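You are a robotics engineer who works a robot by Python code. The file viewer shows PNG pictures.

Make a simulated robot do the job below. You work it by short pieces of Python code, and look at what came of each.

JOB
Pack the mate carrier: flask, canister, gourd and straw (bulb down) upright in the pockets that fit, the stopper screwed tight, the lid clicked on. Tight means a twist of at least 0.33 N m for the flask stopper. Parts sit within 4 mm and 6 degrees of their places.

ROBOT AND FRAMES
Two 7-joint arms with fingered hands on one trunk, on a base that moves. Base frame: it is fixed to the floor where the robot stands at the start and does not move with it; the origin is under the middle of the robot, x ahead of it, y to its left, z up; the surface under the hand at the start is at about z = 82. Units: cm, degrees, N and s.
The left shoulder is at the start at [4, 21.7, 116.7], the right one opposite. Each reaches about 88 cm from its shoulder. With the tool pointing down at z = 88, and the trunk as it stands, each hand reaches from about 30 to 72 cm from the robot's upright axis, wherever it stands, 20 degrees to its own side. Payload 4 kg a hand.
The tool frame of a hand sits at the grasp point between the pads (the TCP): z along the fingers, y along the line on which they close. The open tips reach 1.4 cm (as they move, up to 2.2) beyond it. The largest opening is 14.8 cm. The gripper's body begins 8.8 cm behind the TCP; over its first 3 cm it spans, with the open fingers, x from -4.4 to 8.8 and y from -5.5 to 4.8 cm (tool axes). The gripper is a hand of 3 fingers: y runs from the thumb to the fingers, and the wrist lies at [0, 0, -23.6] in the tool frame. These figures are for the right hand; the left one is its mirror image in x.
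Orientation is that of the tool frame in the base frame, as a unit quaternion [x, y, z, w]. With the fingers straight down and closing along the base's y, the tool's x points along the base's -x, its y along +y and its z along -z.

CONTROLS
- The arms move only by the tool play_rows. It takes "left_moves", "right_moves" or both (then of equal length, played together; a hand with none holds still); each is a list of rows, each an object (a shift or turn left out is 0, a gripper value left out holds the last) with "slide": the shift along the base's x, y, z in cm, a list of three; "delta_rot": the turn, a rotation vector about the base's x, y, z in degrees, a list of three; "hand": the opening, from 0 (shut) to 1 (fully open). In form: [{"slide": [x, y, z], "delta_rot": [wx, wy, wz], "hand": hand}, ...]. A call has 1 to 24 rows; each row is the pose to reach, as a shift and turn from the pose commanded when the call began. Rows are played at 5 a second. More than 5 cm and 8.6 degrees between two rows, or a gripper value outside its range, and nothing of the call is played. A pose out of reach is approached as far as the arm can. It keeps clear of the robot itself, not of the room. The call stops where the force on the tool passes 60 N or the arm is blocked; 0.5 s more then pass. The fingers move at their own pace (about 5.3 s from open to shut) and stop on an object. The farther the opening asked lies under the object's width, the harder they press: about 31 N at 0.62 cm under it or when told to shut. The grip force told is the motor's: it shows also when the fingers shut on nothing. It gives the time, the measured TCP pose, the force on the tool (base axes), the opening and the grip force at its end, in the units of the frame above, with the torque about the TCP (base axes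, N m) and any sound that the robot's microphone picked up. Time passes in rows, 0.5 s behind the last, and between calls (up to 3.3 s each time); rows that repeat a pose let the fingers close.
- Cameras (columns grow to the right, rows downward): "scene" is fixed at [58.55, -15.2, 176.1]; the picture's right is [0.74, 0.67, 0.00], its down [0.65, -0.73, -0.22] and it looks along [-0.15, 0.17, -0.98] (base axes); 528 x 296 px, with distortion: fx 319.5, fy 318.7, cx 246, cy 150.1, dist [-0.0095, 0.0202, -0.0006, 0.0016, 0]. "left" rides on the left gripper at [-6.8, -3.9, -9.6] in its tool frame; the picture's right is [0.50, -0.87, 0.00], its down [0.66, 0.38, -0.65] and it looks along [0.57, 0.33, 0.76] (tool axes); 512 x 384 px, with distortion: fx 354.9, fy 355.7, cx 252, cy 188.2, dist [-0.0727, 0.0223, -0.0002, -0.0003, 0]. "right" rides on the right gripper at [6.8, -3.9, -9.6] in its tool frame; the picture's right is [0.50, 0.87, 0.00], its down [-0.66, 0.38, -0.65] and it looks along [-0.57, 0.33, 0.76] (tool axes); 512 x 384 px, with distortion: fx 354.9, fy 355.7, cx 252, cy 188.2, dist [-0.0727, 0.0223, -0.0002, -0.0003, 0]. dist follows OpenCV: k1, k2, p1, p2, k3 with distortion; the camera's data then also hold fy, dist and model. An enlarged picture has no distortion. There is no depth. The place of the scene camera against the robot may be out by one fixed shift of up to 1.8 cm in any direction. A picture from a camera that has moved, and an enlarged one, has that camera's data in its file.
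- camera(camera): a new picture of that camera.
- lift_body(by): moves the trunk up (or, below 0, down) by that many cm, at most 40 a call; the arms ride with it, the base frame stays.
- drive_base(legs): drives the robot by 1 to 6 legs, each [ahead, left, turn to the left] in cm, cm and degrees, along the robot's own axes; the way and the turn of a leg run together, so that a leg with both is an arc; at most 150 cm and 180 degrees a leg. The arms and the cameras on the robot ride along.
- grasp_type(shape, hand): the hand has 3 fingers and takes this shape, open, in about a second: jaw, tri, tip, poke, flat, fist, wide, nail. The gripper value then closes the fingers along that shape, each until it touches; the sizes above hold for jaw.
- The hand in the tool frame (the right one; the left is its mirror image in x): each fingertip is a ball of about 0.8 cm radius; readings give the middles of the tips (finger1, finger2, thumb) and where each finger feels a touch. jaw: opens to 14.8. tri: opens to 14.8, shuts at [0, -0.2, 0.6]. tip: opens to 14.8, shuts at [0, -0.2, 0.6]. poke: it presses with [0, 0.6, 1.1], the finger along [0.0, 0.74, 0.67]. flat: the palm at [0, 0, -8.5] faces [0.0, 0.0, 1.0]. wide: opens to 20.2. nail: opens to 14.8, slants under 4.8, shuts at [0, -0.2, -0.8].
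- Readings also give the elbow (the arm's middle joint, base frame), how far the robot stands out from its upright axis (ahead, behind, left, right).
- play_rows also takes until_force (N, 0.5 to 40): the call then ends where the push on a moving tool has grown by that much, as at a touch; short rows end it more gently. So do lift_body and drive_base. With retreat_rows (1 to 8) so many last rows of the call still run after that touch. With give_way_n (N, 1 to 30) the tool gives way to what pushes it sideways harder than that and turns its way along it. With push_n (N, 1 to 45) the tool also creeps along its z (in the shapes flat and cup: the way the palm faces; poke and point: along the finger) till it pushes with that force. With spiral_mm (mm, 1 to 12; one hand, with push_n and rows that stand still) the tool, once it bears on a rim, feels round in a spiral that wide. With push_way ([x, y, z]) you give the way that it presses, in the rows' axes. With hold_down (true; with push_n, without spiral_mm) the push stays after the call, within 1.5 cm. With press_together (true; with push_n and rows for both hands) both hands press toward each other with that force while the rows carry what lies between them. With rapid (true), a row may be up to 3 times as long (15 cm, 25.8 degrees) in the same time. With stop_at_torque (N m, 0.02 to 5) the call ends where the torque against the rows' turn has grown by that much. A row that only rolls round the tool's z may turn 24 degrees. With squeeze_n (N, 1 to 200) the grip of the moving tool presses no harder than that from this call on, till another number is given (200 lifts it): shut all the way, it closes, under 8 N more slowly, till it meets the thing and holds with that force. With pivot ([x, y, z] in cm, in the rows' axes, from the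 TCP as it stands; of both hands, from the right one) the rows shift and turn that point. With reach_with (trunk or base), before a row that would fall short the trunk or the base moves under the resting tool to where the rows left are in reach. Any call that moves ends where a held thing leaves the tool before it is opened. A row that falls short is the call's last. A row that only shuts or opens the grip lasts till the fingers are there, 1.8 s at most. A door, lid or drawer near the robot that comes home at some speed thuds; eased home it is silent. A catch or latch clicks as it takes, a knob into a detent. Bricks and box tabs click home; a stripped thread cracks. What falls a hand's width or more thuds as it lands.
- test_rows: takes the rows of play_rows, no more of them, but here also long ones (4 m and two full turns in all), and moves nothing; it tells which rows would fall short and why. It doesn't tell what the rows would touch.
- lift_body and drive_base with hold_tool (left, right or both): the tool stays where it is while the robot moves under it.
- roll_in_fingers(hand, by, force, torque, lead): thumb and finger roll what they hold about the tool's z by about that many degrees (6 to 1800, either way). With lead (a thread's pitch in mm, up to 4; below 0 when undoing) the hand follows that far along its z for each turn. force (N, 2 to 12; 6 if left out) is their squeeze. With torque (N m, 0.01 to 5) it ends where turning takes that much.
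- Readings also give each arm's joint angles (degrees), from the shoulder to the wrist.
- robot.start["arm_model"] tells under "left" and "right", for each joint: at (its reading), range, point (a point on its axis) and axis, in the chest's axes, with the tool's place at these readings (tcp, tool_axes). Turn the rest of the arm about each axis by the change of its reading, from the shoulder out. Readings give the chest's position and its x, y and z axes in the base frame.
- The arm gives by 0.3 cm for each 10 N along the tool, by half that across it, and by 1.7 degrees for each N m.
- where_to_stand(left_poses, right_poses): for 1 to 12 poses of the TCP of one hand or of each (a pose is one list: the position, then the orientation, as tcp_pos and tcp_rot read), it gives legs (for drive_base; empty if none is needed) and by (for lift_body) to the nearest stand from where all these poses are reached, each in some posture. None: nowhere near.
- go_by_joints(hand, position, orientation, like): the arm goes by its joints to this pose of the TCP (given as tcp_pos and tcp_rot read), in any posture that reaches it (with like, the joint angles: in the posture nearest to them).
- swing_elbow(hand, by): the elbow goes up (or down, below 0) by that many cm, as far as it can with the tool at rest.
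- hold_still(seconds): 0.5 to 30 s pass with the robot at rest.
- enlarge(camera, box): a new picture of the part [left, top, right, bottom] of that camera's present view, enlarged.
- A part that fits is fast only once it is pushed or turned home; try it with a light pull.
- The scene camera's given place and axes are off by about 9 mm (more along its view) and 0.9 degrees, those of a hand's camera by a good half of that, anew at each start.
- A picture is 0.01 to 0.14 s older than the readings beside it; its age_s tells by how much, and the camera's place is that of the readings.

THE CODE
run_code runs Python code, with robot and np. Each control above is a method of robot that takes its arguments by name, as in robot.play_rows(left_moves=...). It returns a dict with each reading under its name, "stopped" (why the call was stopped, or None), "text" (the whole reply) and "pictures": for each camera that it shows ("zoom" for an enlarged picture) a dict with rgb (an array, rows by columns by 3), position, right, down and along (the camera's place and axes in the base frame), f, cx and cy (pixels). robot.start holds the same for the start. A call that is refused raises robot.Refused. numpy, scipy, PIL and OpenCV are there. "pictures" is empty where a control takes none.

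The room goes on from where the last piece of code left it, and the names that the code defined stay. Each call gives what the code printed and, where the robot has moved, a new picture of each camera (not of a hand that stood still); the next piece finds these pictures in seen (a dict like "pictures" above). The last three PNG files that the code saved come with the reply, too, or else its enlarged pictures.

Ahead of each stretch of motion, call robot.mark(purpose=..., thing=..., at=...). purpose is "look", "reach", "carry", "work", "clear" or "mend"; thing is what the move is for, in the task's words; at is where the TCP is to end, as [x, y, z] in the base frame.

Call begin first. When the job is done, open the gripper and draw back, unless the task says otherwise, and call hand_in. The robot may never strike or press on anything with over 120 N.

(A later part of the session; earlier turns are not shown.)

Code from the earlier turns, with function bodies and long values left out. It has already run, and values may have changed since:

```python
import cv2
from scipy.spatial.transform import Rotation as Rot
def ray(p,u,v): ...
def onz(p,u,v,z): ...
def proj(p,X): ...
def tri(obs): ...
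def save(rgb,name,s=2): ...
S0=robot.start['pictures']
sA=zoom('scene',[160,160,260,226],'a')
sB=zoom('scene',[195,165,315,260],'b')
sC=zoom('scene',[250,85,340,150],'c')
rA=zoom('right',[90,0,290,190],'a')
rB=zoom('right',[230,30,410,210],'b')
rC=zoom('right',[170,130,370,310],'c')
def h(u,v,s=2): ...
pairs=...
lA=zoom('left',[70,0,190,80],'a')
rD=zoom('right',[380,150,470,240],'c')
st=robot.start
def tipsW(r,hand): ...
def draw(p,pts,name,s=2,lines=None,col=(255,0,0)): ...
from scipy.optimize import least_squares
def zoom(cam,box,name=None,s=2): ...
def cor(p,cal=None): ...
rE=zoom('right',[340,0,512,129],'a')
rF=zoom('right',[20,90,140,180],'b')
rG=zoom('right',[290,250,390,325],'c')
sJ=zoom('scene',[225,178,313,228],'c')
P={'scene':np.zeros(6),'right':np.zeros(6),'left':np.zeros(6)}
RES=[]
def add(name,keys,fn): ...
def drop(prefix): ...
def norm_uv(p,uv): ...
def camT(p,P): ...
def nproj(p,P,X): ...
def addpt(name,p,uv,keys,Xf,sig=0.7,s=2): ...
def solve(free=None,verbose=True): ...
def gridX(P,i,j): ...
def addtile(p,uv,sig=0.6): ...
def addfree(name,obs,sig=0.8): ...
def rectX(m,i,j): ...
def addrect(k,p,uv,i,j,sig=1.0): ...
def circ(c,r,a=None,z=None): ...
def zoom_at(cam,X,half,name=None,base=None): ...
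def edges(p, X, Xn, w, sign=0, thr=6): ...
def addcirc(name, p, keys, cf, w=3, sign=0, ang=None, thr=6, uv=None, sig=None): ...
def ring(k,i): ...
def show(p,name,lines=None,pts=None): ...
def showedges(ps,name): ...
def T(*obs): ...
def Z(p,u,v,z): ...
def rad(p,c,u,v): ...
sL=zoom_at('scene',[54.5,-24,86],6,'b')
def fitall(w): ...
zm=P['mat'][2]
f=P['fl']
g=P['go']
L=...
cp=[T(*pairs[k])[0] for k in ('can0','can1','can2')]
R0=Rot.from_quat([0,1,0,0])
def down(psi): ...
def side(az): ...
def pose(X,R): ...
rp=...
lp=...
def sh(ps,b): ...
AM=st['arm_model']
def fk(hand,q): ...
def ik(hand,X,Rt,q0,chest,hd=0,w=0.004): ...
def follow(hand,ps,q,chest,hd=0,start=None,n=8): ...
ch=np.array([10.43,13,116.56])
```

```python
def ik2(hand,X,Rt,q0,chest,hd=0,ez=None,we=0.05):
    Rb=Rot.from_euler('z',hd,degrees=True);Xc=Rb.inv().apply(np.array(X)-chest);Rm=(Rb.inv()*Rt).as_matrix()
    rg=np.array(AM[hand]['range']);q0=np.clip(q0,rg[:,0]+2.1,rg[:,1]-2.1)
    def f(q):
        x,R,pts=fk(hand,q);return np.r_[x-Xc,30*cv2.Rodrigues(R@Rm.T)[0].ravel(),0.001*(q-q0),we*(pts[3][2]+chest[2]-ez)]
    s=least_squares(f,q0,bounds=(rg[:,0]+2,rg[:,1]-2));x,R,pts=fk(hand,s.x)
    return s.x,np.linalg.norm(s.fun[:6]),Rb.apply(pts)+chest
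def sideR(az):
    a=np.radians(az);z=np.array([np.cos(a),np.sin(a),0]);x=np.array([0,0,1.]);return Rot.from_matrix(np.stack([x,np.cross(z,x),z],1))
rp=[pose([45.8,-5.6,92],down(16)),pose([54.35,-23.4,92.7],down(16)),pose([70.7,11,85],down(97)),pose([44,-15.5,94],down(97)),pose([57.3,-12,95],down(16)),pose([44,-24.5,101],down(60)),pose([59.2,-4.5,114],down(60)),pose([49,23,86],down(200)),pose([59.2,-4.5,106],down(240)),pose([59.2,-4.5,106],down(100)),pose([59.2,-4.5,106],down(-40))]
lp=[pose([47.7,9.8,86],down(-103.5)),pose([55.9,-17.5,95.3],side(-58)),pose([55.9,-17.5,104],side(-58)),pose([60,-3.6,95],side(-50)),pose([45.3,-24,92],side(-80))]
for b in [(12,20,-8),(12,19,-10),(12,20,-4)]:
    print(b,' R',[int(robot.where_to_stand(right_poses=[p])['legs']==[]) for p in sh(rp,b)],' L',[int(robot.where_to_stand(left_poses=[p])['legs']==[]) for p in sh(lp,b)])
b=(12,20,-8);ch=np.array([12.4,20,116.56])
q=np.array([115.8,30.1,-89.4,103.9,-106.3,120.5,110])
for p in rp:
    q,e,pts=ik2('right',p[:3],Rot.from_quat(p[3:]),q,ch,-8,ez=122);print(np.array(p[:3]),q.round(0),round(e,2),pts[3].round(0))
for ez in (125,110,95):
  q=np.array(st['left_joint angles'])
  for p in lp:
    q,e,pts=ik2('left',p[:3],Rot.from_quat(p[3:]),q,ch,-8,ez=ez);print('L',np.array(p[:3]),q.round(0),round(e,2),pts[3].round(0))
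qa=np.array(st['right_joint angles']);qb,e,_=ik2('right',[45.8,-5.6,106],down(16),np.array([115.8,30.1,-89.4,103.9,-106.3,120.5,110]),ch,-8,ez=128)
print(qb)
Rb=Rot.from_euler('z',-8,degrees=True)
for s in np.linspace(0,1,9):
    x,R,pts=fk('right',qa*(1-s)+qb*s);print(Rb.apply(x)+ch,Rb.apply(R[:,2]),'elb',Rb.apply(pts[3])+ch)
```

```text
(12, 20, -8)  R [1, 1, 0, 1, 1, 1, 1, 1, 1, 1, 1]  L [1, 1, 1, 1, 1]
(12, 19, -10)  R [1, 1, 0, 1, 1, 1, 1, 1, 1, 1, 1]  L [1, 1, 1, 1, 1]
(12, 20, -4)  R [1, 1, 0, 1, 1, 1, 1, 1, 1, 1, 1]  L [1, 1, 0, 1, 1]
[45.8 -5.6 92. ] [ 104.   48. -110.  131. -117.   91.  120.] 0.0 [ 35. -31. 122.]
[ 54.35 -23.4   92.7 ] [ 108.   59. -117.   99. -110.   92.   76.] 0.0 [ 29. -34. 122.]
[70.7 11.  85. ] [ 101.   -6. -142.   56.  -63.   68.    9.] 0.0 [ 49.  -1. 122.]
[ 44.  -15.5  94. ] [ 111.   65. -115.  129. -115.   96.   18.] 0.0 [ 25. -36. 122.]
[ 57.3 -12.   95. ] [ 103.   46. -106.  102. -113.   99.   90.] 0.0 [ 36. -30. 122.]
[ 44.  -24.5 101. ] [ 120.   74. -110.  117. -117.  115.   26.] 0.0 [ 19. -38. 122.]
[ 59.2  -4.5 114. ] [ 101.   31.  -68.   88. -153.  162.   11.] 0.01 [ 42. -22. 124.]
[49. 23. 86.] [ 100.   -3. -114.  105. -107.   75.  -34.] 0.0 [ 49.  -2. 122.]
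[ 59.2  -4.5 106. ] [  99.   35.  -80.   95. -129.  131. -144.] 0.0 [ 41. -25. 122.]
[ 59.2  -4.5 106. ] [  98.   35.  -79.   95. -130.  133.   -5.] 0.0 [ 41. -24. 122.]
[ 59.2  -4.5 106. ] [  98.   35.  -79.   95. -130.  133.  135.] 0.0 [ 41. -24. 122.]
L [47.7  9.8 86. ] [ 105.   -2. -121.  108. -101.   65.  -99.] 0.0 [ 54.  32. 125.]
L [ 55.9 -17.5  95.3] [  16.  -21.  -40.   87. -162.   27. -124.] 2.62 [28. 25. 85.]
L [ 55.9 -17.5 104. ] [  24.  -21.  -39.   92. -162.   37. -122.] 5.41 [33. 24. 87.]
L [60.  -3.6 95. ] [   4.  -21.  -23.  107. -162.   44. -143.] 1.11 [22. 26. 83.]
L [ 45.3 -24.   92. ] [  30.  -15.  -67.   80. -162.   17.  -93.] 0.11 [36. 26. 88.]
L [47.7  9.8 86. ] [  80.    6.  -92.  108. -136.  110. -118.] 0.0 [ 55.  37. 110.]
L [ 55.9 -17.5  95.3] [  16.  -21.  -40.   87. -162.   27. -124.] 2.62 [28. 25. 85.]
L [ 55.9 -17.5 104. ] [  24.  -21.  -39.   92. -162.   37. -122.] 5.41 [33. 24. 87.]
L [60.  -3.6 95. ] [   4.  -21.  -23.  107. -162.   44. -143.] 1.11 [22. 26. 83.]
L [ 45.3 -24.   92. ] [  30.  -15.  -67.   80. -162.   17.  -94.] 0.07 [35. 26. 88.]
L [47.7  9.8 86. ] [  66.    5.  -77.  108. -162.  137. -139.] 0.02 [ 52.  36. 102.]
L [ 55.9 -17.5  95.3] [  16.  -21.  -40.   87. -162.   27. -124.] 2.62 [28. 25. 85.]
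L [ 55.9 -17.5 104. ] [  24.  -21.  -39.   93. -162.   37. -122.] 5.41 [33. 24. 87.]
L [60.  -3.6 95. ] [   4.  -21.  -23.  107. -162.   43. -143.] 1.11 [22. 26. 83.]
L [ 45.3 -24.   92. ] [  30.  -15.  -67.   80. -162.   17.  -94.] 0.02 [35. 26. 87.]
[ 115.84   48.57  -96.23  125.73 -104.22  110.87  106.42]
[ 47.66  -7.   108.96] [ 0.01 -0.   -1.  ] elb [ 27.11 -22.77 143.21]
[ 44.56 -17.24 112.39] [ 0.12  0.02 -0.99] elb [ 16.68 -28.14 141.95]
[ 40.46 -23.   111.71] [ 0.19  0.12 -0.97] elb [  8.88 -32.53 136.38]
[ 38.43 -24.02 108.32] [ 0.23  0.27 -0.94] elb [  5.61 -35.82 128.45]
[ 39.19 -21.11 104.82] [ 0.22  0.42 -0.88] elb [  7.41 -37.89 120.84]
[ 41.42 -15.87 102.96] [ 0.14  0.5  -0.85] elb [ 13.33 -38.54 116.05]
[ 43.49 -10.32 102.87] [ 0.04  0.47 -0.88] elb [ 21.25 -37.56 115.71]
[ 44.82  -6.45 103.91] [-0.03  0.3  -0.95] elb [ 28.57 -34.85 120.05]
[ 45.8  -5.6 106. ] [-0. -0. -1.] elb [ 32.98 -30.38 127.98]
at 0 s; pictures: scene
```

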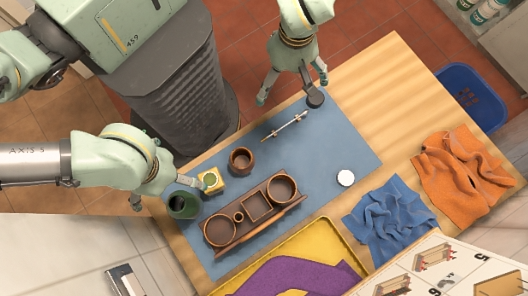

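```python
def okR(p): return int(robot.where_to_stand(right_poses=[p])['legs']==[])
for y in (-20,-10,-5,0,5):
    print(y,[(x,okR(pose([x,y,85],down(100)))) for x in (54,56,58,60,62,64)])
print(sh([rp[2]],(12,20,-8)))
# left as mirror: what does test_rows say for the same reach
for x in (58,60,62,64):
    print(x,robot.test_rows(left_moves=[{'slide':[x-43.72,1-11.59,85-112.27]}])['text'])
rng=np.random.default_rng(0)
def allsol(hand,X,R,ch,hd,ez,n=14):
    rg=np.array(AM[hand]['range']);out=[]
    for i in range(n):
        q0=rng.uniform(rg[:,0],rg[:,1]);q0[:4]=[90,10,-90,90]
        q,e,pts=ik2(hand,X,R,q0,ch,hd,ez)
        if e<.1 and not any(np.abs(q-o[0]).max()<20 for o in out): out.append((q,pts[3]))
    return out
for nm,hand,X,R in [('Lpick','left',[47.7,9.8,86],down(-103.5)),('Ltube','left',[55.9,-17.5,96],side(-58)),('Ltube hi','left',[55.9,-17.5,104],side(-58)),('Lhold','left',[60,-3.6,95],side(-50)),('Rpick','right',[47.7,9.8,86],down(76.5)),('Rtube','right',[55.9,-17.5,96],sideR(-14)),('Rtube hi','right',[55.9,-17.5,104],sideR(-14)),('Rtube76','right',[55.9,-17.5,96],sideR(76))]:
    for ez in (118,102):
        for q,el in allsol(hand,X,R,ch,-8,ez): print(nm,q.round(0),el.round(0))
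```

```text
-20 [(54, 1), (56, 0), (58, 0), (60, 0), (62, 0), (64, 0)]
-10 [(54, 1), (56, 0), (58, 0), (60, 0), (62, 0), (64, 0)]
-5 [(54, 0), (56, 0), (58, 0), (60, 0), (62, 0), (64, 0)]
0 [(54, 0), (56, 0), (58, 0), (60, 0), (62, 0), (64, 0)]
5 [(54, 0), (56, 0), (58, 0), (60, 0), (62, 0), (64, 0)]
[[59.38129354377077, -0.7429515923182906, 84.99999999999999, -0.7933533402912352, 0.6087614290087208, 0.0, 0.0]]
58 every row is in reach
left fingertips at the last pose, as now bent (base frame): [[65.0, 5.1, 84.5], [50.8, 5.1, 84.5], [57.9, -7.2, 84.5]]
60 every row is in reach
left fingertips at the last pose, as now bent (base frame): [[67.0, 5.1, 84.5], [52.8, 5.1, 84.5], [59.9, -7.2, 84.5]]
62 every row is in reach
left fingertips at the last pose, as now bent (base frame): [[69.0, 5.1, 84.5], [54.8, 5.1, 84.5], [61.9, -7.2, 84.5]]
64 every row is in reach
left fingertips at the last pose, as now bent (base frame): [[71.0, 5.1, 84.5], [56.8, 5.1, 84.5], [63.9, -7.2, 84.5]]
Lpick [  93.    4. -107.  108. -117.   87. -106.] [ 55.  35. 118.]
Lpick [  93.    4. -108.  108.  113.  -86.  124.] [ 55.  35. 118.]
Lpick [  66.    5.  -77.  108. -161.  136. -138.] [ 52.  36. 103.]
Lpick [  65.    5.  -76.  108.  122. -138.  145.] [ 52.  36. 102.]
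Ltube [ 45.  -7. -78.  90. -17. -45. 170.] [44. 30. 92.]
Ltube [  91.  -21. -134.   90.  136.   82.   26.] [ 50.  21. 116.]
Ltube [ 45.  -7. -78.  90. -17. -45. 170.] [44. 30. 92.]
Ltube [  67.   -7. -104.   90.  132.   62.   -4.] [ 50.  29. 102.]
Ltube [  67.   -7. -104.   90.  -14.  -62. -150.] [ 50.  29. 102.]
Ltube hi [  95.  -14. -119.   98.    6.  -76. -124.] [ 52.  25. 118.]
Ltube hi [  95.  -14. -119.   98.  143.   76.   13.] [ 52.  25. 118.]
Ltube hi [ 55.  -8. -78.  98.  -1. -57. 170.] [47. 29. 97.]
Ltube hi [ 55.  -8. -78.  98.  -1. -57. 170.] [47. 29. 97.]
Ltube hi [ 66.  -6. -89.  98. 145.  62. -25.] [ 50.  29. 102.]
Ltube hi [  67.   -6.  -90.   98.   -2.  -62. -170.] [ 51.  29. 103.]
Lhold [  96.  -10. -144.  109.  125.  103.   22.] [ 53.  28. 118.]
Lhold [  96.  -11. -145.  109.   10. -103.  -93.] [ 53.  28. 118.]
Lhold [ 40.  11. -74. 109. -15. -51. 170.] [44. 42. 90.]
Lhold [  68.   11. -107.  109.  125.   74.   -7.] [ 53.  40. 102.]
Lhold [ 40.  11. -74. 109. -15. -51. 170.] [43. 42. 89.]
Lhold [  68.   11. -107.  109.  -14.  -74. -146.] [ 53.  40. 102.]
Rpick [  94.   20. -110.  122. -121.   86.   82.] [ 46. -17. 118.]
Rpick [  94.   20. -109.  122.  109.  -87.  -48.] [ 46. -17. 118.]
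Rpick [  64.   21.  -74.  122. -160.  137.   48.] [ 43. -17. 102.]
Rpick [  64.   21.  -74.  122.  124. -137.  -28.] [ 43. -17. 102.]
Rtube [  88.   55. -145.  136.    5. -127. -100.] [ 31. -34. 113.]
Rtube [  88.   55. -145.  137.   95.  127.  -10.] [ 31. -34. 113.]
Rtube [ -6.  42. -17. 137. -17. -60. 170.] [ 10. -25.  89.]
Rtube [ 33.  65. -75. 137. 108.  92. -19.] [ 19. -35. 102.]
Rtube76 [  92.   55. -145.   66.   -2.  107.  100.] [ 31. -34. 115.]
Rtube76 [  92.   55. -145.   66. -114. -107.  -12.] [ 31. -34. 115.]
Rtube76 [ 41.  59. -48.  66. -51. 101. 138.] [ 24. -34. 102.]
Rtube76 [  47.   61.  -60.   66. -162. -100.   15.] [ 24. -34. 104.]
at 0 s; pictures: scene
```

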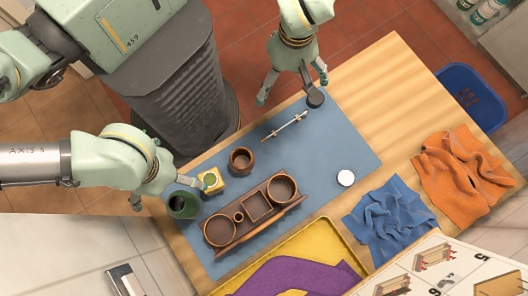

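```python
robot.mark(purpose='reach',thing='gourd',at=[47.5,-7,108.7])
r=robot.drive_base(legs=[[10.1,20.7,-8]])
print(r['text']);last=r
```

```text
t: 2.6
left_tcp_pos: [56.47, 25.34, 112.19]
left_tcp_rot: [0.072, 0.997, 0.001, -0.001]
left_ft_force: [0.0, -0.7, 0.6]
left_wrist_torque: [0.01, 0.0, -0.01]
left_opening: 14.77
left_grip_force: 0.1
left_shape: jaw
left_fingertips: [[-7.15, 3.99, 0.67], [7.07, 4.05, 0.54], [-0.05, -8.22, 0.59]]
left_joint angles: [115.8, 30.1, -89.4, 103.9, -106.2, 120.5, -55.6]
left_elbow: [50.38, 52.49, 131.2]
right_tcp_pos: [47.62, -7.17, 108.6]
right_tcp_rot: [0.072, 0.997, 0.0, -0.001]
right_ft_force: [0.1, 0.7, -0.2]
right_wrist_torque: [0.0, 0.0, -0.01]
right_opening: 14.77
right_grip_force: 0.0
right_shape: jaw
right_fingertips: [[7.13, 4.05, 0.58], [-7.09, 4.11, 0.53], [-0.01, -8.22, 0.58]]
right_joint angles: [-28.4, 146.4, 35.5, 119.3, -69.7, 74.4, 120.1]
right_elbow: [26.76, -22.96, 143.14]
trunk travel left (down, up): [-33.8, 16.8]
robot x, y, heading: [11.66, 20.58, -8.2]
stands out: [53.2, 27.6, 43.3, 48.3]
chest position: [11.97, 19.86, 116.67]
chest axes: [[0.9899, -0.142, -0.0037], [0.142, 0.9899, 0.0009], [0.0035, -0.0014, 1.0]]
at 3 s; pictures: scene, right, left
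```

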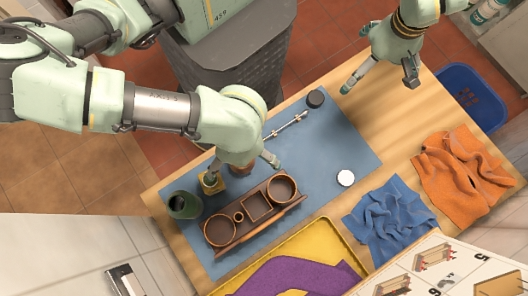

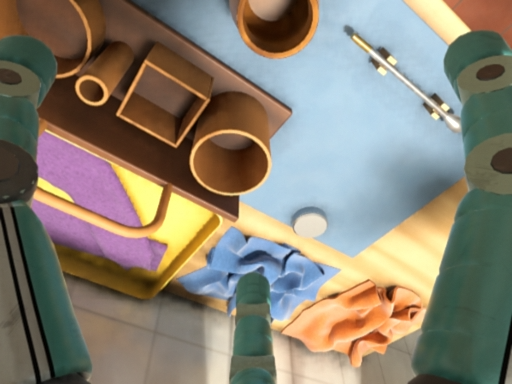

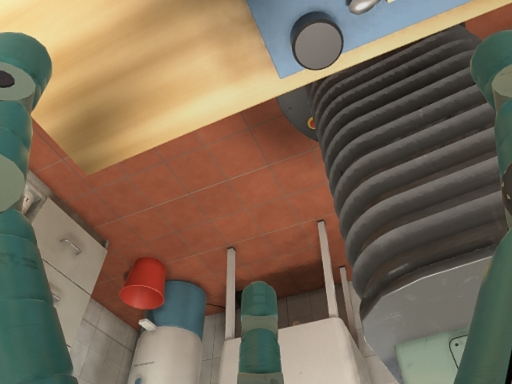

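```python
def cam(c):
    p=robot.camera(camera=c)['pictures'][c];p['cam']=c;return p
def rect(m,d=0):
    mm=np.array(m,float).copy();mm[4:]+=d
    return np.array([rectX(mm,i,j) for i,j in ((-1,-1),(-1,1),(1,1),(1,-1),(-1,-1))])
def model(keys=('can','fl','tube','pL','go','pR','lid','st')):
    L=[rect(P['sq']),rect(P['mat'])]
    for k in keys:
        for rr in P[k][3:]: L.append(circ(P[k],rr))
    return L
r1=cam('right');l1=cam('left')
r1a=zoom('right',[0,0,200,150]);r1b=zoom('right',[115,0,385,202]);r1c=zoom('right',[270,190,370,265]);r1d=zoom('right',[320,15,480,135]);r1e=zoom('right',[225,0,330,79])
l1a=zoom('left',[260,0,390,98])
show(r1a,'a',model());show(r1b,'b',model());show(l1a,'c',model())
```

```text
at 3 s; pictures: a.png, b.png, c.png
```

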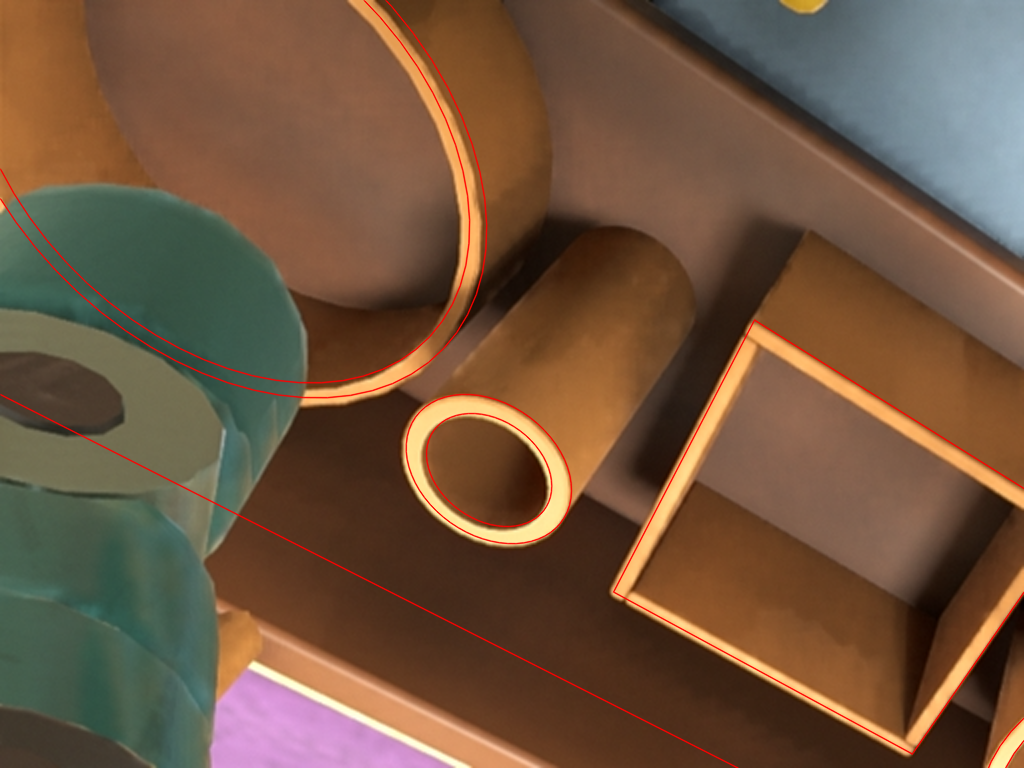

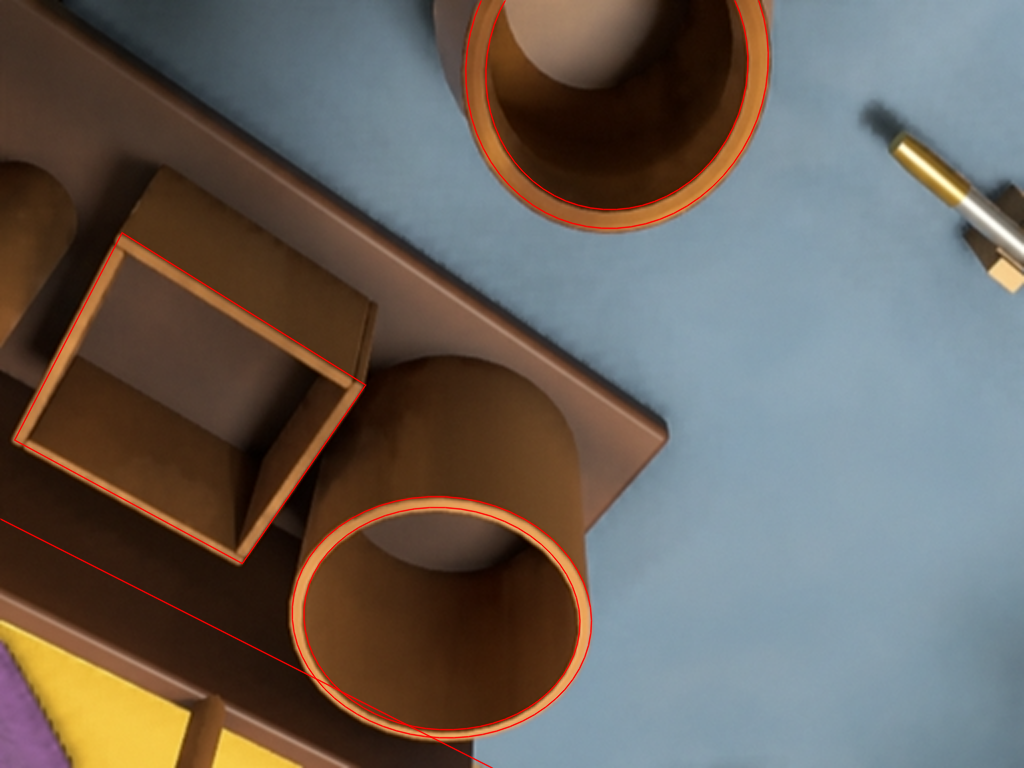

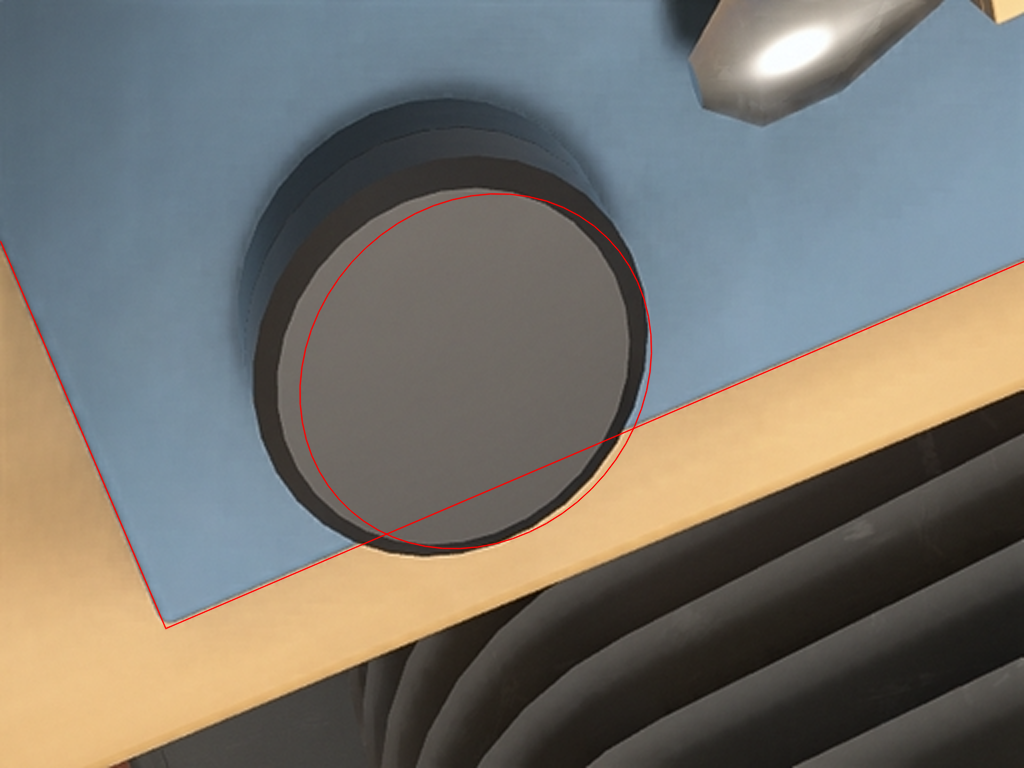

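```python
def camT(p,P):
    if '_R' not in p:
        Rc=np.stack([p['right'],p['down'],p['along']],1).astype(float);U,_,Vt=np.linalg.svd(Rc);p['_R']=U@Vt
    c=P[p['cam']]+(P[p['view']] if 'view' in p else 0);Rc=p['_R']
    return np.array(p['position'])+Rc@c[:3],Rc@cv2.Rodrigues(np.radians(c[3:]))[0]
def cor(p,cal=None):
    o,R=camT(p,P);q=dict(p);q['position']=o;q['right'],q['down'],q['along']=R.T;return q
def view(name,*ps):
    if name not in P:
        P[name]=np.zeros(6);add('prior_'+name,[name],lambda P:P[name]/np.array([.03]*3+[.08]*3))
    for p in ps: p['view']=name
_add=add
def _pic(fn):
    for c in (fn.__closure__ or []):
        v=c.cell_contents
        if isinstance(v,dict) and 'rgb' in v: return v
def relink():
    for r in RES:
        p=_pic(r[2])
        if p is not None and 'view' in p and p['view'] not in r[1]: r[1].append(p['view'])
_solve=solve
def solve(free=None,verbose=True):
    relink();return _solve(free,verbose)
view('vr0',S0['right'],rA,rB,rC,rD,rE,rF,rG);view('vl0',S0['left'],lA);view('vr1',r1,r1a,r1b,r1c,r1d,r1e);view('vl1',l1,l1a)
addrect('sq',r1a,(752,319),-1,-1);addrect('sq',r1a,(608,595),1,-1);addrect('sq',r1a,(912,759),1,1);addrect('sq',r1b,(365,385),-1,1)
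addrect('mat',l1a,(165,627),-1,1,1.5)
addcirc('c_st2',l1a,['st'],ring('st',0),uv=np.array([h(*u) for u in [(278,390),(470,188),(630,345),(440,545),(330,255),(580,465)]]))
addcirc('c_pR_i1',r1a,['pR'],ring('pR',0),uv=np.array([h(*u) for u in [(347,0),(459,230),(305,391),(420,345),(425,100)]]))
solve(verbose=False)
def both(k,p,tag,w=3,ang=None):
    addcirc('c_%s_i%s'%(k,tag),p,[k],ring(k,0),w,1,ang);addcirc('c_%s_o%s'%(k,tag),p,[k],ring(k,1),w,-1,ang)
both('pR',r1a,'1',ang=np.arange(25,165,4));both('pR',sL,'0');both('tube',r1a,'v1');both('pL',r1b,'v1')
addcirc('c_go_iv1',r1e,['go'],ring('go',0),4,1);drop('c_go_o')
addcirc('c_go_ov1',r1e,['go'],ring('go',1),4,0)
addcirc('c_st2',l1a,['st'],ring('st',0),3,-1);addcirc('c_lid2',r1c,['lid'],ring('lid',0),4,0)
solve()
showedges([r1a,r1b,r1c,r1d,r1e,l1a],'a')
print('handle posts',T((sB,440,470),(r1a,232,615)),T((sJ,680,408),(r1b,205,705),(rC,398,585)))
save(r1d['rgb'],'b')
```

```text
scene [-0.87  0.53  0.69 -0.67 -0.63 -0.37] +- [0.12 0.14 0.22 0.1  0.07 0.12]
right [ 0.17 -0.07 -0.72  0.23 -0.22  0.41] +- [0.11 0.17 0.15 0.09 0.12 0.12]
left [ 0.01  0.14  0.08 -0.18 -0.44 -0.05] +- [0.12 0.14 0.19 0.11 0.12 0.14]
grid [ 24.56  63.94 -13.74  19.98] +- [0.25 0.26 0.13 0.04]
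strawtip [45.91  2.43 85.44] +- [0.12 0.13 0.24]
cloth [80.85 22.69 81.96] +- [0.15 0.14 0.22]
rest1 [46.43  7.07 85.66] +- [0.12 0.13 0.23]
rest2 [47.65  6.74 85.67] +- [0.12 0.13 0.23]
rest4 [49.66 15.   85.66] +- [0.12 0.14 0.23]
mat [ 54.82  -3.15  82.97 -13.71  14.97  29.44] +- [0.11 0.11 0.22 0.14 0.04 0.06]
sq [ 57.25 -12.08  89.21 -14.24   3.25] +- [0.1  0.09 0.22 0.23 0.01]
can [ 43.96 -15.5   93.32   1.78   2.04] +- [0.1  0.09 0.21 0.01 0.01]
fl [ 43.94 -24.57 103.13   1.77   2.09] +- [0.1  0.09 0.21 0.01 0.01]
tube [ 55.86 -17.52  92.56   0.98   1.3 ] +- [0.1  0.09 0.21 0.   0.  ]
pL [59.18 -4.56 92.09  3.52  3.82] +- [0.1  0.09 0.21 0.01 0.01]
go [45.8  -5.6  91.32  2.58  3.  ] +- [0.1  0.09 0.21 0.01 0.01]
lid [70.73 10.98 84.69  2.3 ] +- [0.12 0.11 0.21 0.01]
pR [ 54.34 -23.42  88.23   3.92   4.22] +- [0.1  0.1  0.22 0.01 0.01]
st [49.   23.3  86.11  2.31] +- [0.13 0.13 0.22 0.01]
vr0 [ 0.    0.03 -0.04  0.01 -0.02  0.03] +- [0.03 0.03 0.03 0.06 0.06 0.06]
vl0 [-0.   -0.   -0.    0.   -0.03 -0.01] +- [0.03 0.03 0.03 0.07 0.07 0.08]
vr1 [ 0.   -0.03  0.03  0.    0.01 -0.02] +- [0.03 0.03 0.03 0.06 0.06 0.06]
vl1 [ 0.    0.    0.   -0.01  0.01  0.01] +- [0.03 0.03 0.03 0.07 0.07 0.08]
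[('mat-11scene', 1.4), ('c_go_ov1', 1.6)]
handle posts (array([ 60.19, -21.39,  92.47]), [np.float64(0.0026399894707319423), np.float64(0.002639989470729885)]) (array([63.2 , -9.45, 92.86]), [np.float64(0.15745440807354708), np.float64(0.16907353284494966), np.float64(0.012649570347596317)])
at 3 s; pictures: a.png, b.png
```

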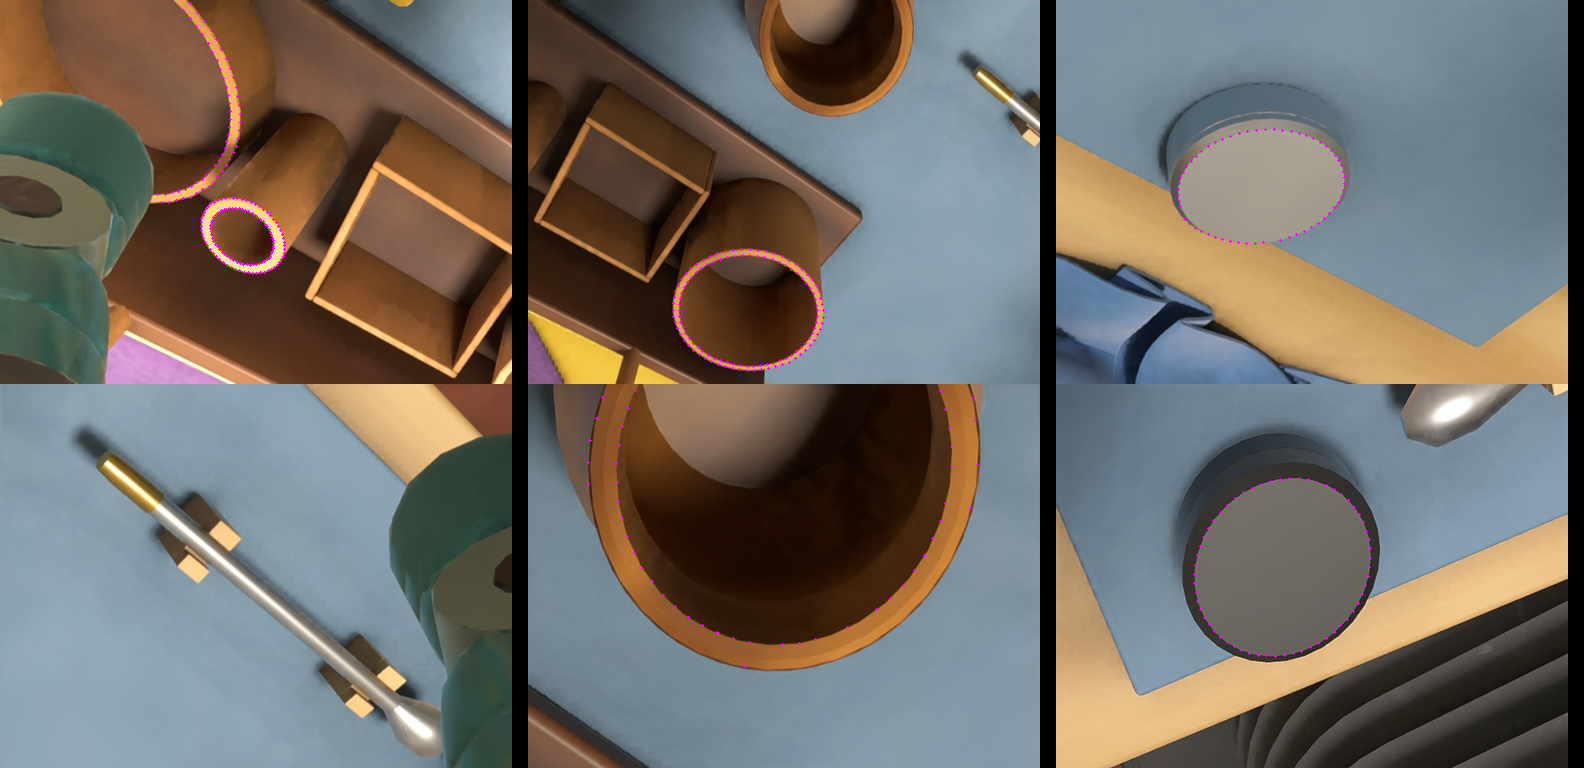

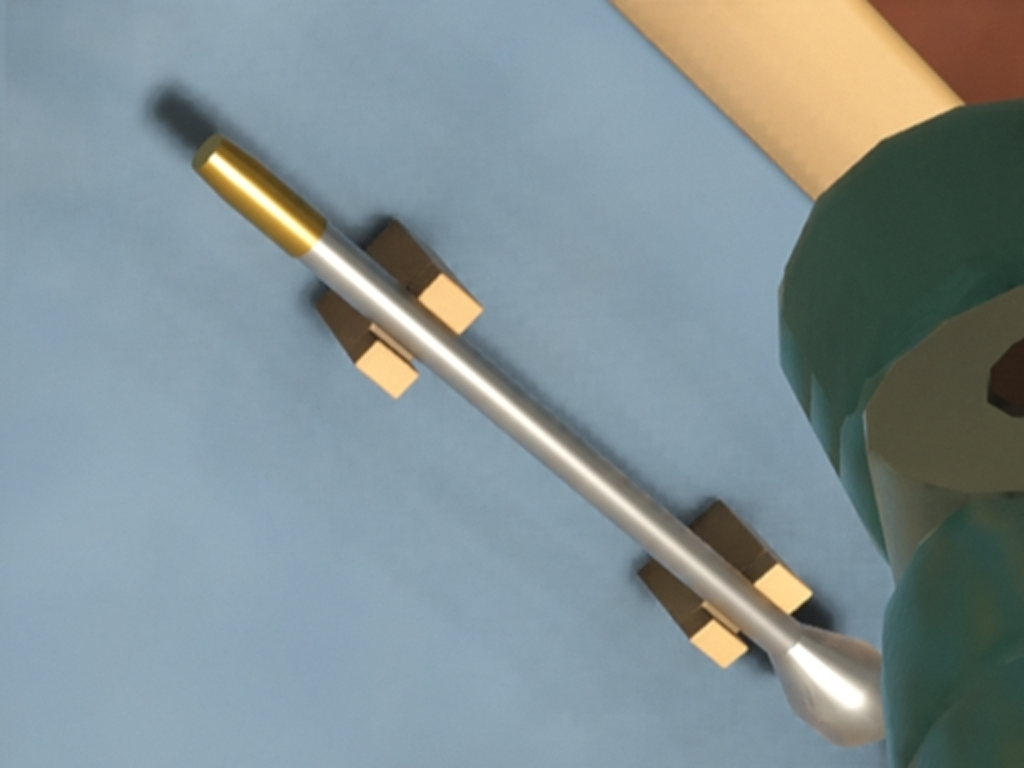

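```python
from scipy.spatial.transform import Slerp
OPEN=14.8
def cur(hand): return np.array(last[hand+'_tcp_pos'],float),Rot.from_quat(last[hand+'_tcp_rot'])
def psi(R): return np.degrees(np.arctan2(*((R*R0.inv()).apply([1,0,0])[1::-1])))
def brief(r,hands=('right',)):
    print('t',r.get('t'),'stopped:',r.get('stopped'))
    for hd in hands:
        R=Rot.from_quat(r[hd+'_tcp_rot'])
        print(hd,'pos',r[hd+'_tcp_pos'],'psi %.1f'%psi(R),'z',R.apply([0,0,1]).round(3).tolist(),'F',r[hd+'_ft_force'],'T',r[hd+'_wrist_torque'],'open',r[hd+'_opening'],'grip',r[hd+'_grip_force'])
        print('   tips',r[hd+'_fingertips'],'q',r[hd+'_joint angles'],'elbow',r[hd+'_elbow'])
    known=set(st)
    for k in r:
        if k not in known: print('  ',k,':',r[k])
    for ln in r['text'].split('\n'):
        if ln.split(':')[0] not in r: print('  >',ln)
    print('   chest',r['chest position'])
def mkrows(hand,poses,hands=None):
    p0,Rc=cur(hand);rows=[]
    for i,(X,R) in enumerate(poses):
        row={'slide':[float(v) for v in np.array(X)-p0],'delta_rot':[float(v) for v in (R*Rc.inv()).as_rotvec(degrees=True)]}
        if hands is not None:
            o=hands[i] if np.ndim(hands) else hands
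            if o is not None: row['hand']=float(np.clip(o/OPEN,0,1))
        rows.append(row)
    return rows
def plan(hand,wps,R=None,n=None,blend=3.,step=3.2,rstep=6.5,rspan=(0,1)):
    p0,Rc=cur(hand);R=Rc if R is None else R
    W=[p0]+[np.array(w,float) for w in wps];pts=[W[0]]
    for i in range(1,len(W)-1):
        a,b,c=W[i-1],W[i],W[i+1];la,lc=np.linalg.norm(a-b),np.linalg.norm(c-b)
        A=b+(a-b)/la*min(blend,la/2);C=b+(c-b)/lc*min(blend,lc/2)
        for s in np.linspace(0,1,12): pts.append((1-s)**2*A+2*s*(1-s)*b+s*s*C)
    pts=np.array(pts+[W[-1]]);d=np.r_[0,np.cumsum(np.linalg.norm(np.diff(pts,axis=0),axis=1)+1e-9)]
    rv=(R*Rc.inv()).as_rotvec(degrees=True);ang=np.linalg.norm(rv)
    if n is None: n=int(min(24,max(2,np.ceil(max(d[-1]/step,ang/rstep/(rspan[1]-rspan[0])))+2)))
    v=np.ones(n)
    if n>=5: v[0]=v[-1]=.35;v[1]=v[-2]=.75
    u=np.cumsum(v)/v.sum()
    return [(np.array([np.interp(s*d[-1],d,pts[:,k]) for k in range(3)]),Rot.from_rotvec(rv*np.clip((s-rspan[0])/(rspan[1]-rspan[0]),0,1),degrees=True)*Rc) for s in u]
def play(hand,poses,hands=None,quiet=False,**kw):
    global last
    last=robot.play_rows(**{hand+'_moves':mkrows(hand,poses,hands)},**kw)
    if not quiet: brief(last,(hand,))
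    return last
def test(hand,poses): 
    t=robot.test_rows(**{hand+'_moves':mkrows(hand,poses)})['text'];print(t);return t.startswith('every row is in reach')
def mark(purpose,thing,at): robot.mark(purpose=purpose,thing=thing,at=[round(float(v),2) for v in at])
g=P['go']
ps=plan('right',[[g[0],g[1],102],[g[0],g[1],96.5]],down(16),n=11)
test('right',ps+[(np.array([g[0],g[1],92]),down(16))])
test('right',[(np.array([g[0],g[1],92]),down(16)),(np.array([g[0],g[1],104]),down(16)),(np.array([54.3,-23.4,104]),down(16)),(np.array([54.3,-23.4,92.5]),down(16))])
```

```text
every row is in reach
right fingertips at the last pose, as now bent (base frame): [[37.7, -3.6, 91.5], [51.4, 0.4, 91.6], [47.9, -13.4, 91.5]]
every row is in reach
right fingertips at the last pose, as now bent (base frame): [[46.2, -21.4, 92.0], [59.9, -17.4, 92.1], [56.4, -31.2, 92.0]]
at 3 s; pictures: scene
```

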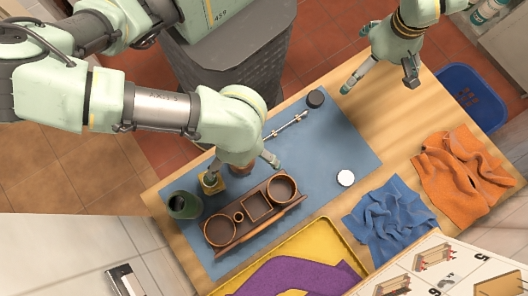

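```python
mark('reach','gourd',[g[0],g[1],92.1])
play('right',ps,7.8)
r2=cam('right');show(r2,'a',model(),tipsW(last,'right'))
```

```text
t 6.2 stopped: None
right pos [45.62, -5.61, 96.82] psi 16.1 z [-0.003, 0.004, -1.0] F [0.2, 0.2, -0.8] T [0.0, 0.02, -0.01] open 7.76 grip 0.0
   tips [[3.99, 2.22, 0.67], [-4.06, 2.35, 0.62], [0.06, -4.66, 0.6]] q [-49.5, 140.8, 44.5, 130.8, -94.2, 68.6, 121.7] elbow [32.72, -26.52, 134.41]
   right joints allow a turn about the tool's z of : [50.0, -290.0]
   chest [12.12, 20.01, 116.78]
at 6 s; pictures: scene, right, a.png
```

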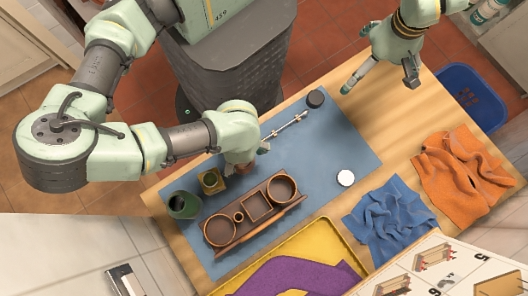

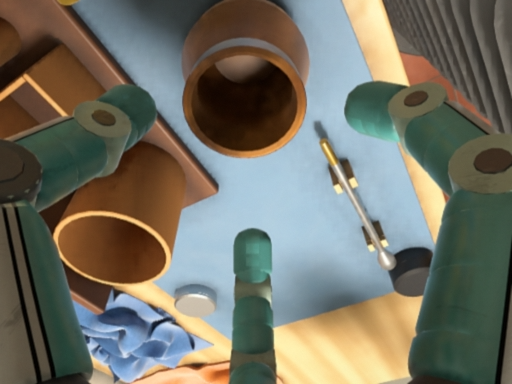

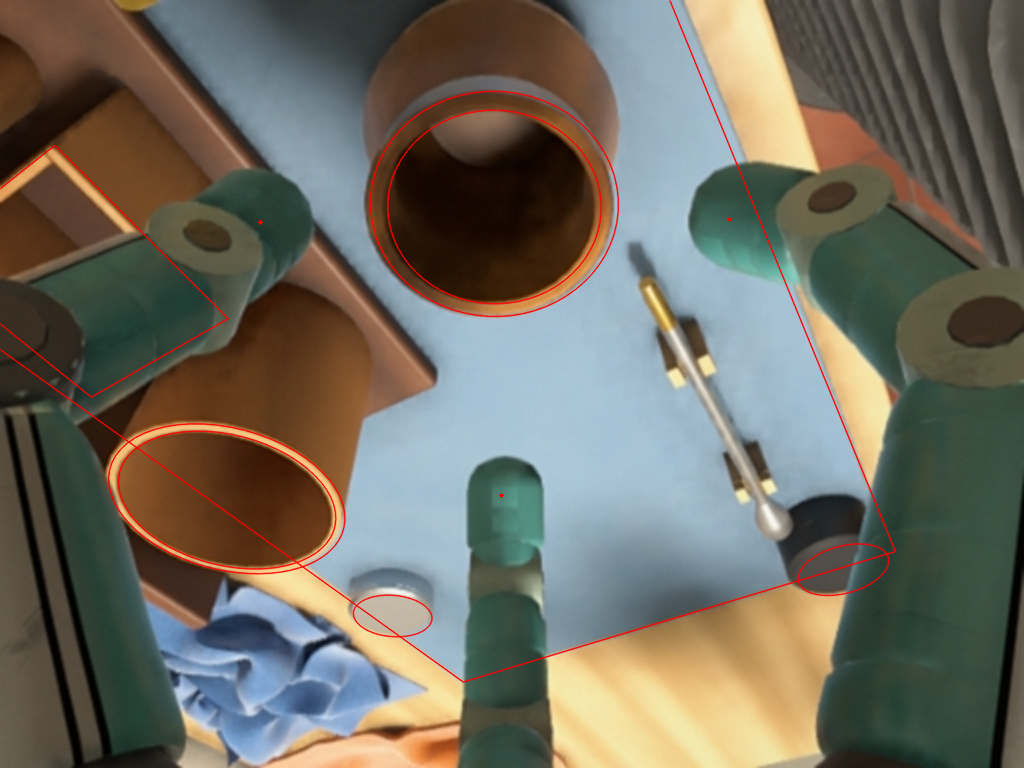

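```python
rr=robot.camera(camera='right');print(rr['text'])
def toolpt(p,r,hand,uv,az,off):
    o,d=ray(cor(p),*h(*uv));R=Rot.from_quat(r[hand+'_tcp_rot']).inv();o=R.apply(o-np.array(r[hand+'_tcp_pos']));d=R.apply(d)
    e=np.array([np.cos(np.radians(az)),np.sin(np.radians(az)),0]);n=np.array([-e[1],e[0],0]);n*=np.sign(n@o)
    X=o+d*(off-n@o)/(n@d);return np.array([X@e,X[2]])
for nm,uv in [('dist hub',(831,196)),('mid hub',(988,319)),('hub top',(985,268)),('hub in',(897,335)),('prox low',(818,730))]:
    print(nm,toolpt(r2,last,'right',uv,30,0.95))
for nm,uv in [('dist hub',(980,145)),('mid hub',(1020,321))]:
    print('open',nm,toolpt(S0['right'],st,'right',uv,30,0.95))
r2a=zoom('right',[140,0,360,165]);r2b=zoom('right',[30,170,230,320]);r2c=zoom('right',[240,120,490,307]);r2d=zoom('right',[150,220,370,384],'b')
s2=zoom('scene',[180,100,320,200],'a')
```

```text
taken
dist hub [ 5.83 -1.29]
mid hub [ 6.31 -4.46]
hub top [ 6.63 -3.76]
hub in [ 5.51 -4.2 ]
prox low [ 3.46 -7.83]
open dist hub [ 7.77 -1.62]
open mid hub [ 6.66 -4.67]
at 6 s; pictures: b.png, a.png
```

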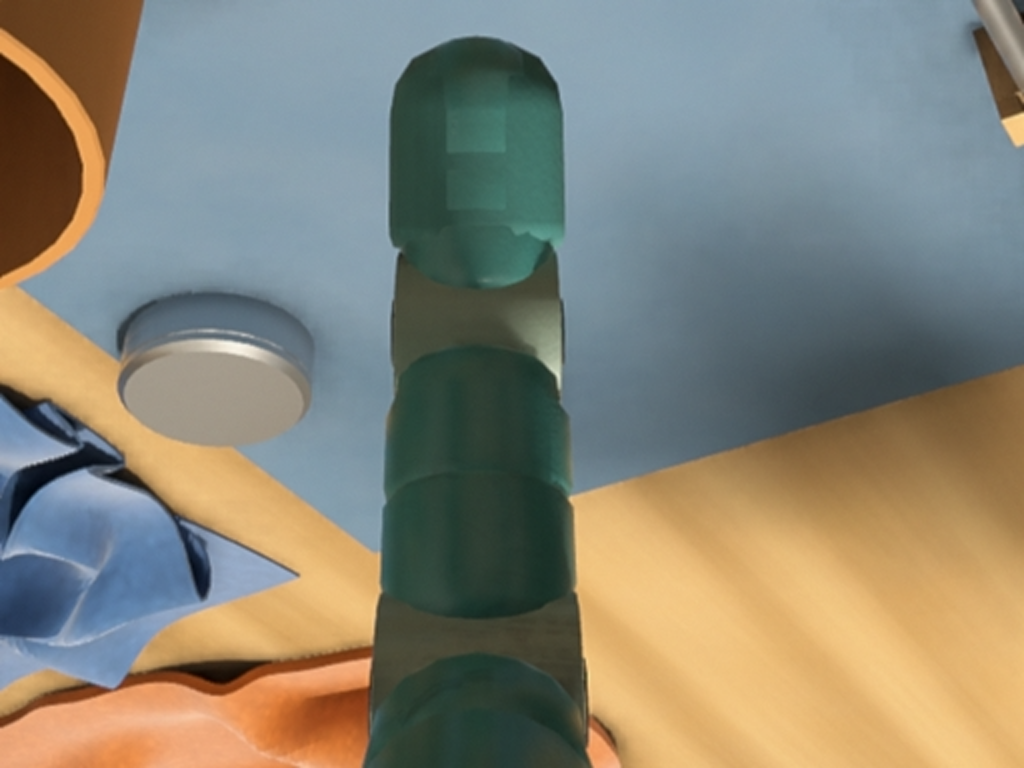

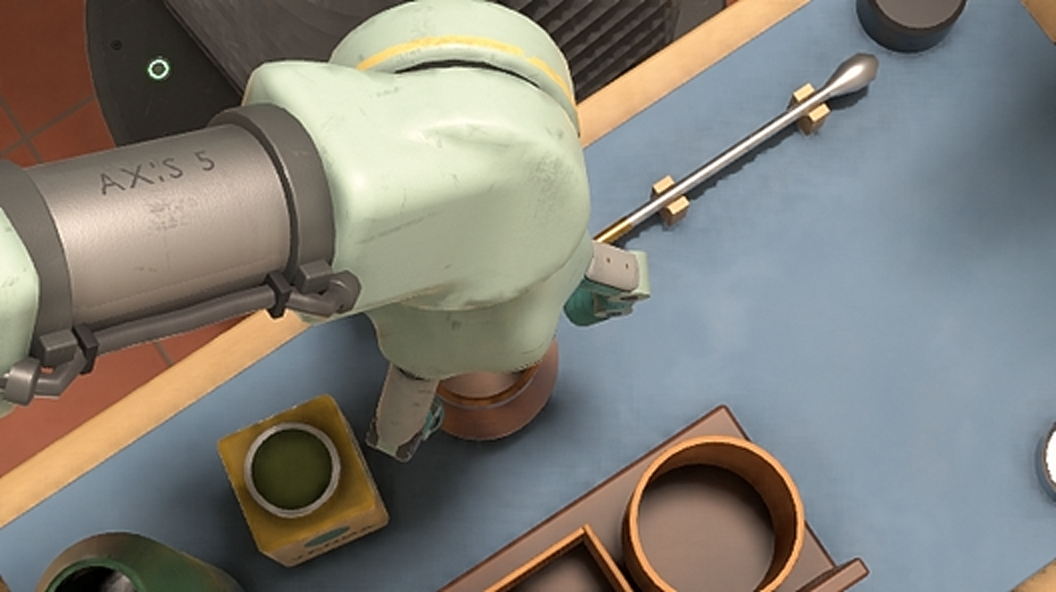

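```python
print(list(rr.keys()))
print(r2['position'],last['pictures']['right']['position'] if last['pictures'] else None)
view('vr2',r2,r2a,r2b,r2c,r2d)
addcirc('c_go_iv2',r2a,['go'],ring('go',0),7,1,ang=np.arange(0,360,6));both('pL',r2b,'v2',4)
addcirc('c_lid3',r2d,['lid'],ring('lid',0),4,0)
solve(verbose=False)
addcirc('c_go_iv2',r2a,['go'],ring('go',0),3,1,ang=np.arange(0,360,6));both('pL',r2b,'v2',2.5)
drop('c_go_o');add('go_ro',['go'],lambda P:(P['go'][4]-3.0)/.1)
solve()
g=P['go'];zm=P['mat'][2]
show(r2a,'a',[circ(g,g[3]),circ(g,3.0,z=g[2]-1),circ(g,3.7,z=87.3)])
save(r2c['rgb'],'b')
```

```text
['stopped', 'text', 'taken', 'pictures']
[ 40.44 -11.1  106.4 ] None
scene [-0.75  0.41  0.63 -0.75 -0.63 -0.26] +- [0.11 0.12 0.22 0.08 0.06 0.11]
right [ 0.28 -0.02 -0.71  0.21 -0.34  0.47] +- [0.08 0.14 0.15 0.07 0.1  0.11]
left [-0.13  0.12  0.05 -0.1  -0.46  0.04] +- [0.1  0.14 0.18 0.1  0.11 0.14]
grid [ 24.85  63.86 -13.87  19.96] +- [0.18 0.23 0.12 0.04]
strawtip [46.01  2.5  85.39] +- [0.09 0.12 0.23]
cloth [81.03 22.71 81.9 ] +- [0.13 0.13 0.21]
rest1 [46.54  7.15 85.6 ] +- [0.09 0.11 0.22]
rest2 [47.76  6.81 85.61] +- [0.09 0.11 0.22]
rest4 [49.78 15.08 85.59] +- [0.1  0.12 0.21]
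mat [ 54.93  -3.13  82.93 -13.79  14.98  29.47] +- [0.09 0.09 0.2  0.13 0.04 0.06]
sq [ 57.33 -12.04  89.18 -14.34   3.25] +- [0.08 0.08 0.2  0.22 0.01]
can [ 44.02 -15.43  93.29   1.78   2.04] +- [0.08 0.08 0.19 0.01 0.01]
fl [ 43.96 -24.5  103.12   1.78   2.1 ] +- [0.08 0.08 0.19 0.01 0.01]
tube [ 55.92 -17.48  92.54   0.98   1.3 ] +- [0.08 0.08 0.19 0.   0.  ]
pL [59.27 -4.51 92.05  3.52  3.83] +- [0.08 0.08 0.19 0.01 0.01]
go [45.88 -5.52 91.28  2.59  3.  ] +- [0.08 0.08 0.19 0.01 0.1 ]
lid [70.87 11.01 84.64  2.3 ] +- [0.1  0.1  0.2  0.01]
pR [ 54.39 -23.39  88.21   3.93   4.23] +- [0.09 0.09 0.2  0.01 0.01]
st [49.15 23.36 86.09  2.31] +- [0.1  0.11 0.21 0.01]
vr0 [-0.01  0.02 -0.03  0.03 -0.04  0.02] +- [0.03 0.02 0.03 0.05 0.05 0.05]
vl0 [-0.   -0.   -0.   -0.   -0.02 -0.  ] +- [0.03 0.03 0.03 0.07 0.07 0.08]
vr1 [-0.01 -0.03  0.08  0.   -0.01 -0.05] +- [0.03 0.03 0.02 0.05 0.05 0.05]
vl1 [ 0.    0.    0.   -0.    0.    0.01] +- [0.03 0.03 0.03 0.07 0.07 0.08]
vr2 [ 0.03  0.   -0.02 -0.02  0.04  0.05] +- [0.03 0.02 0.03 0.05 0.05 0.05]
[('tileright1,-2', 1.4), ('mat-11scene', 1.4)]
at 6 s; pictures: a.png, b.png
```

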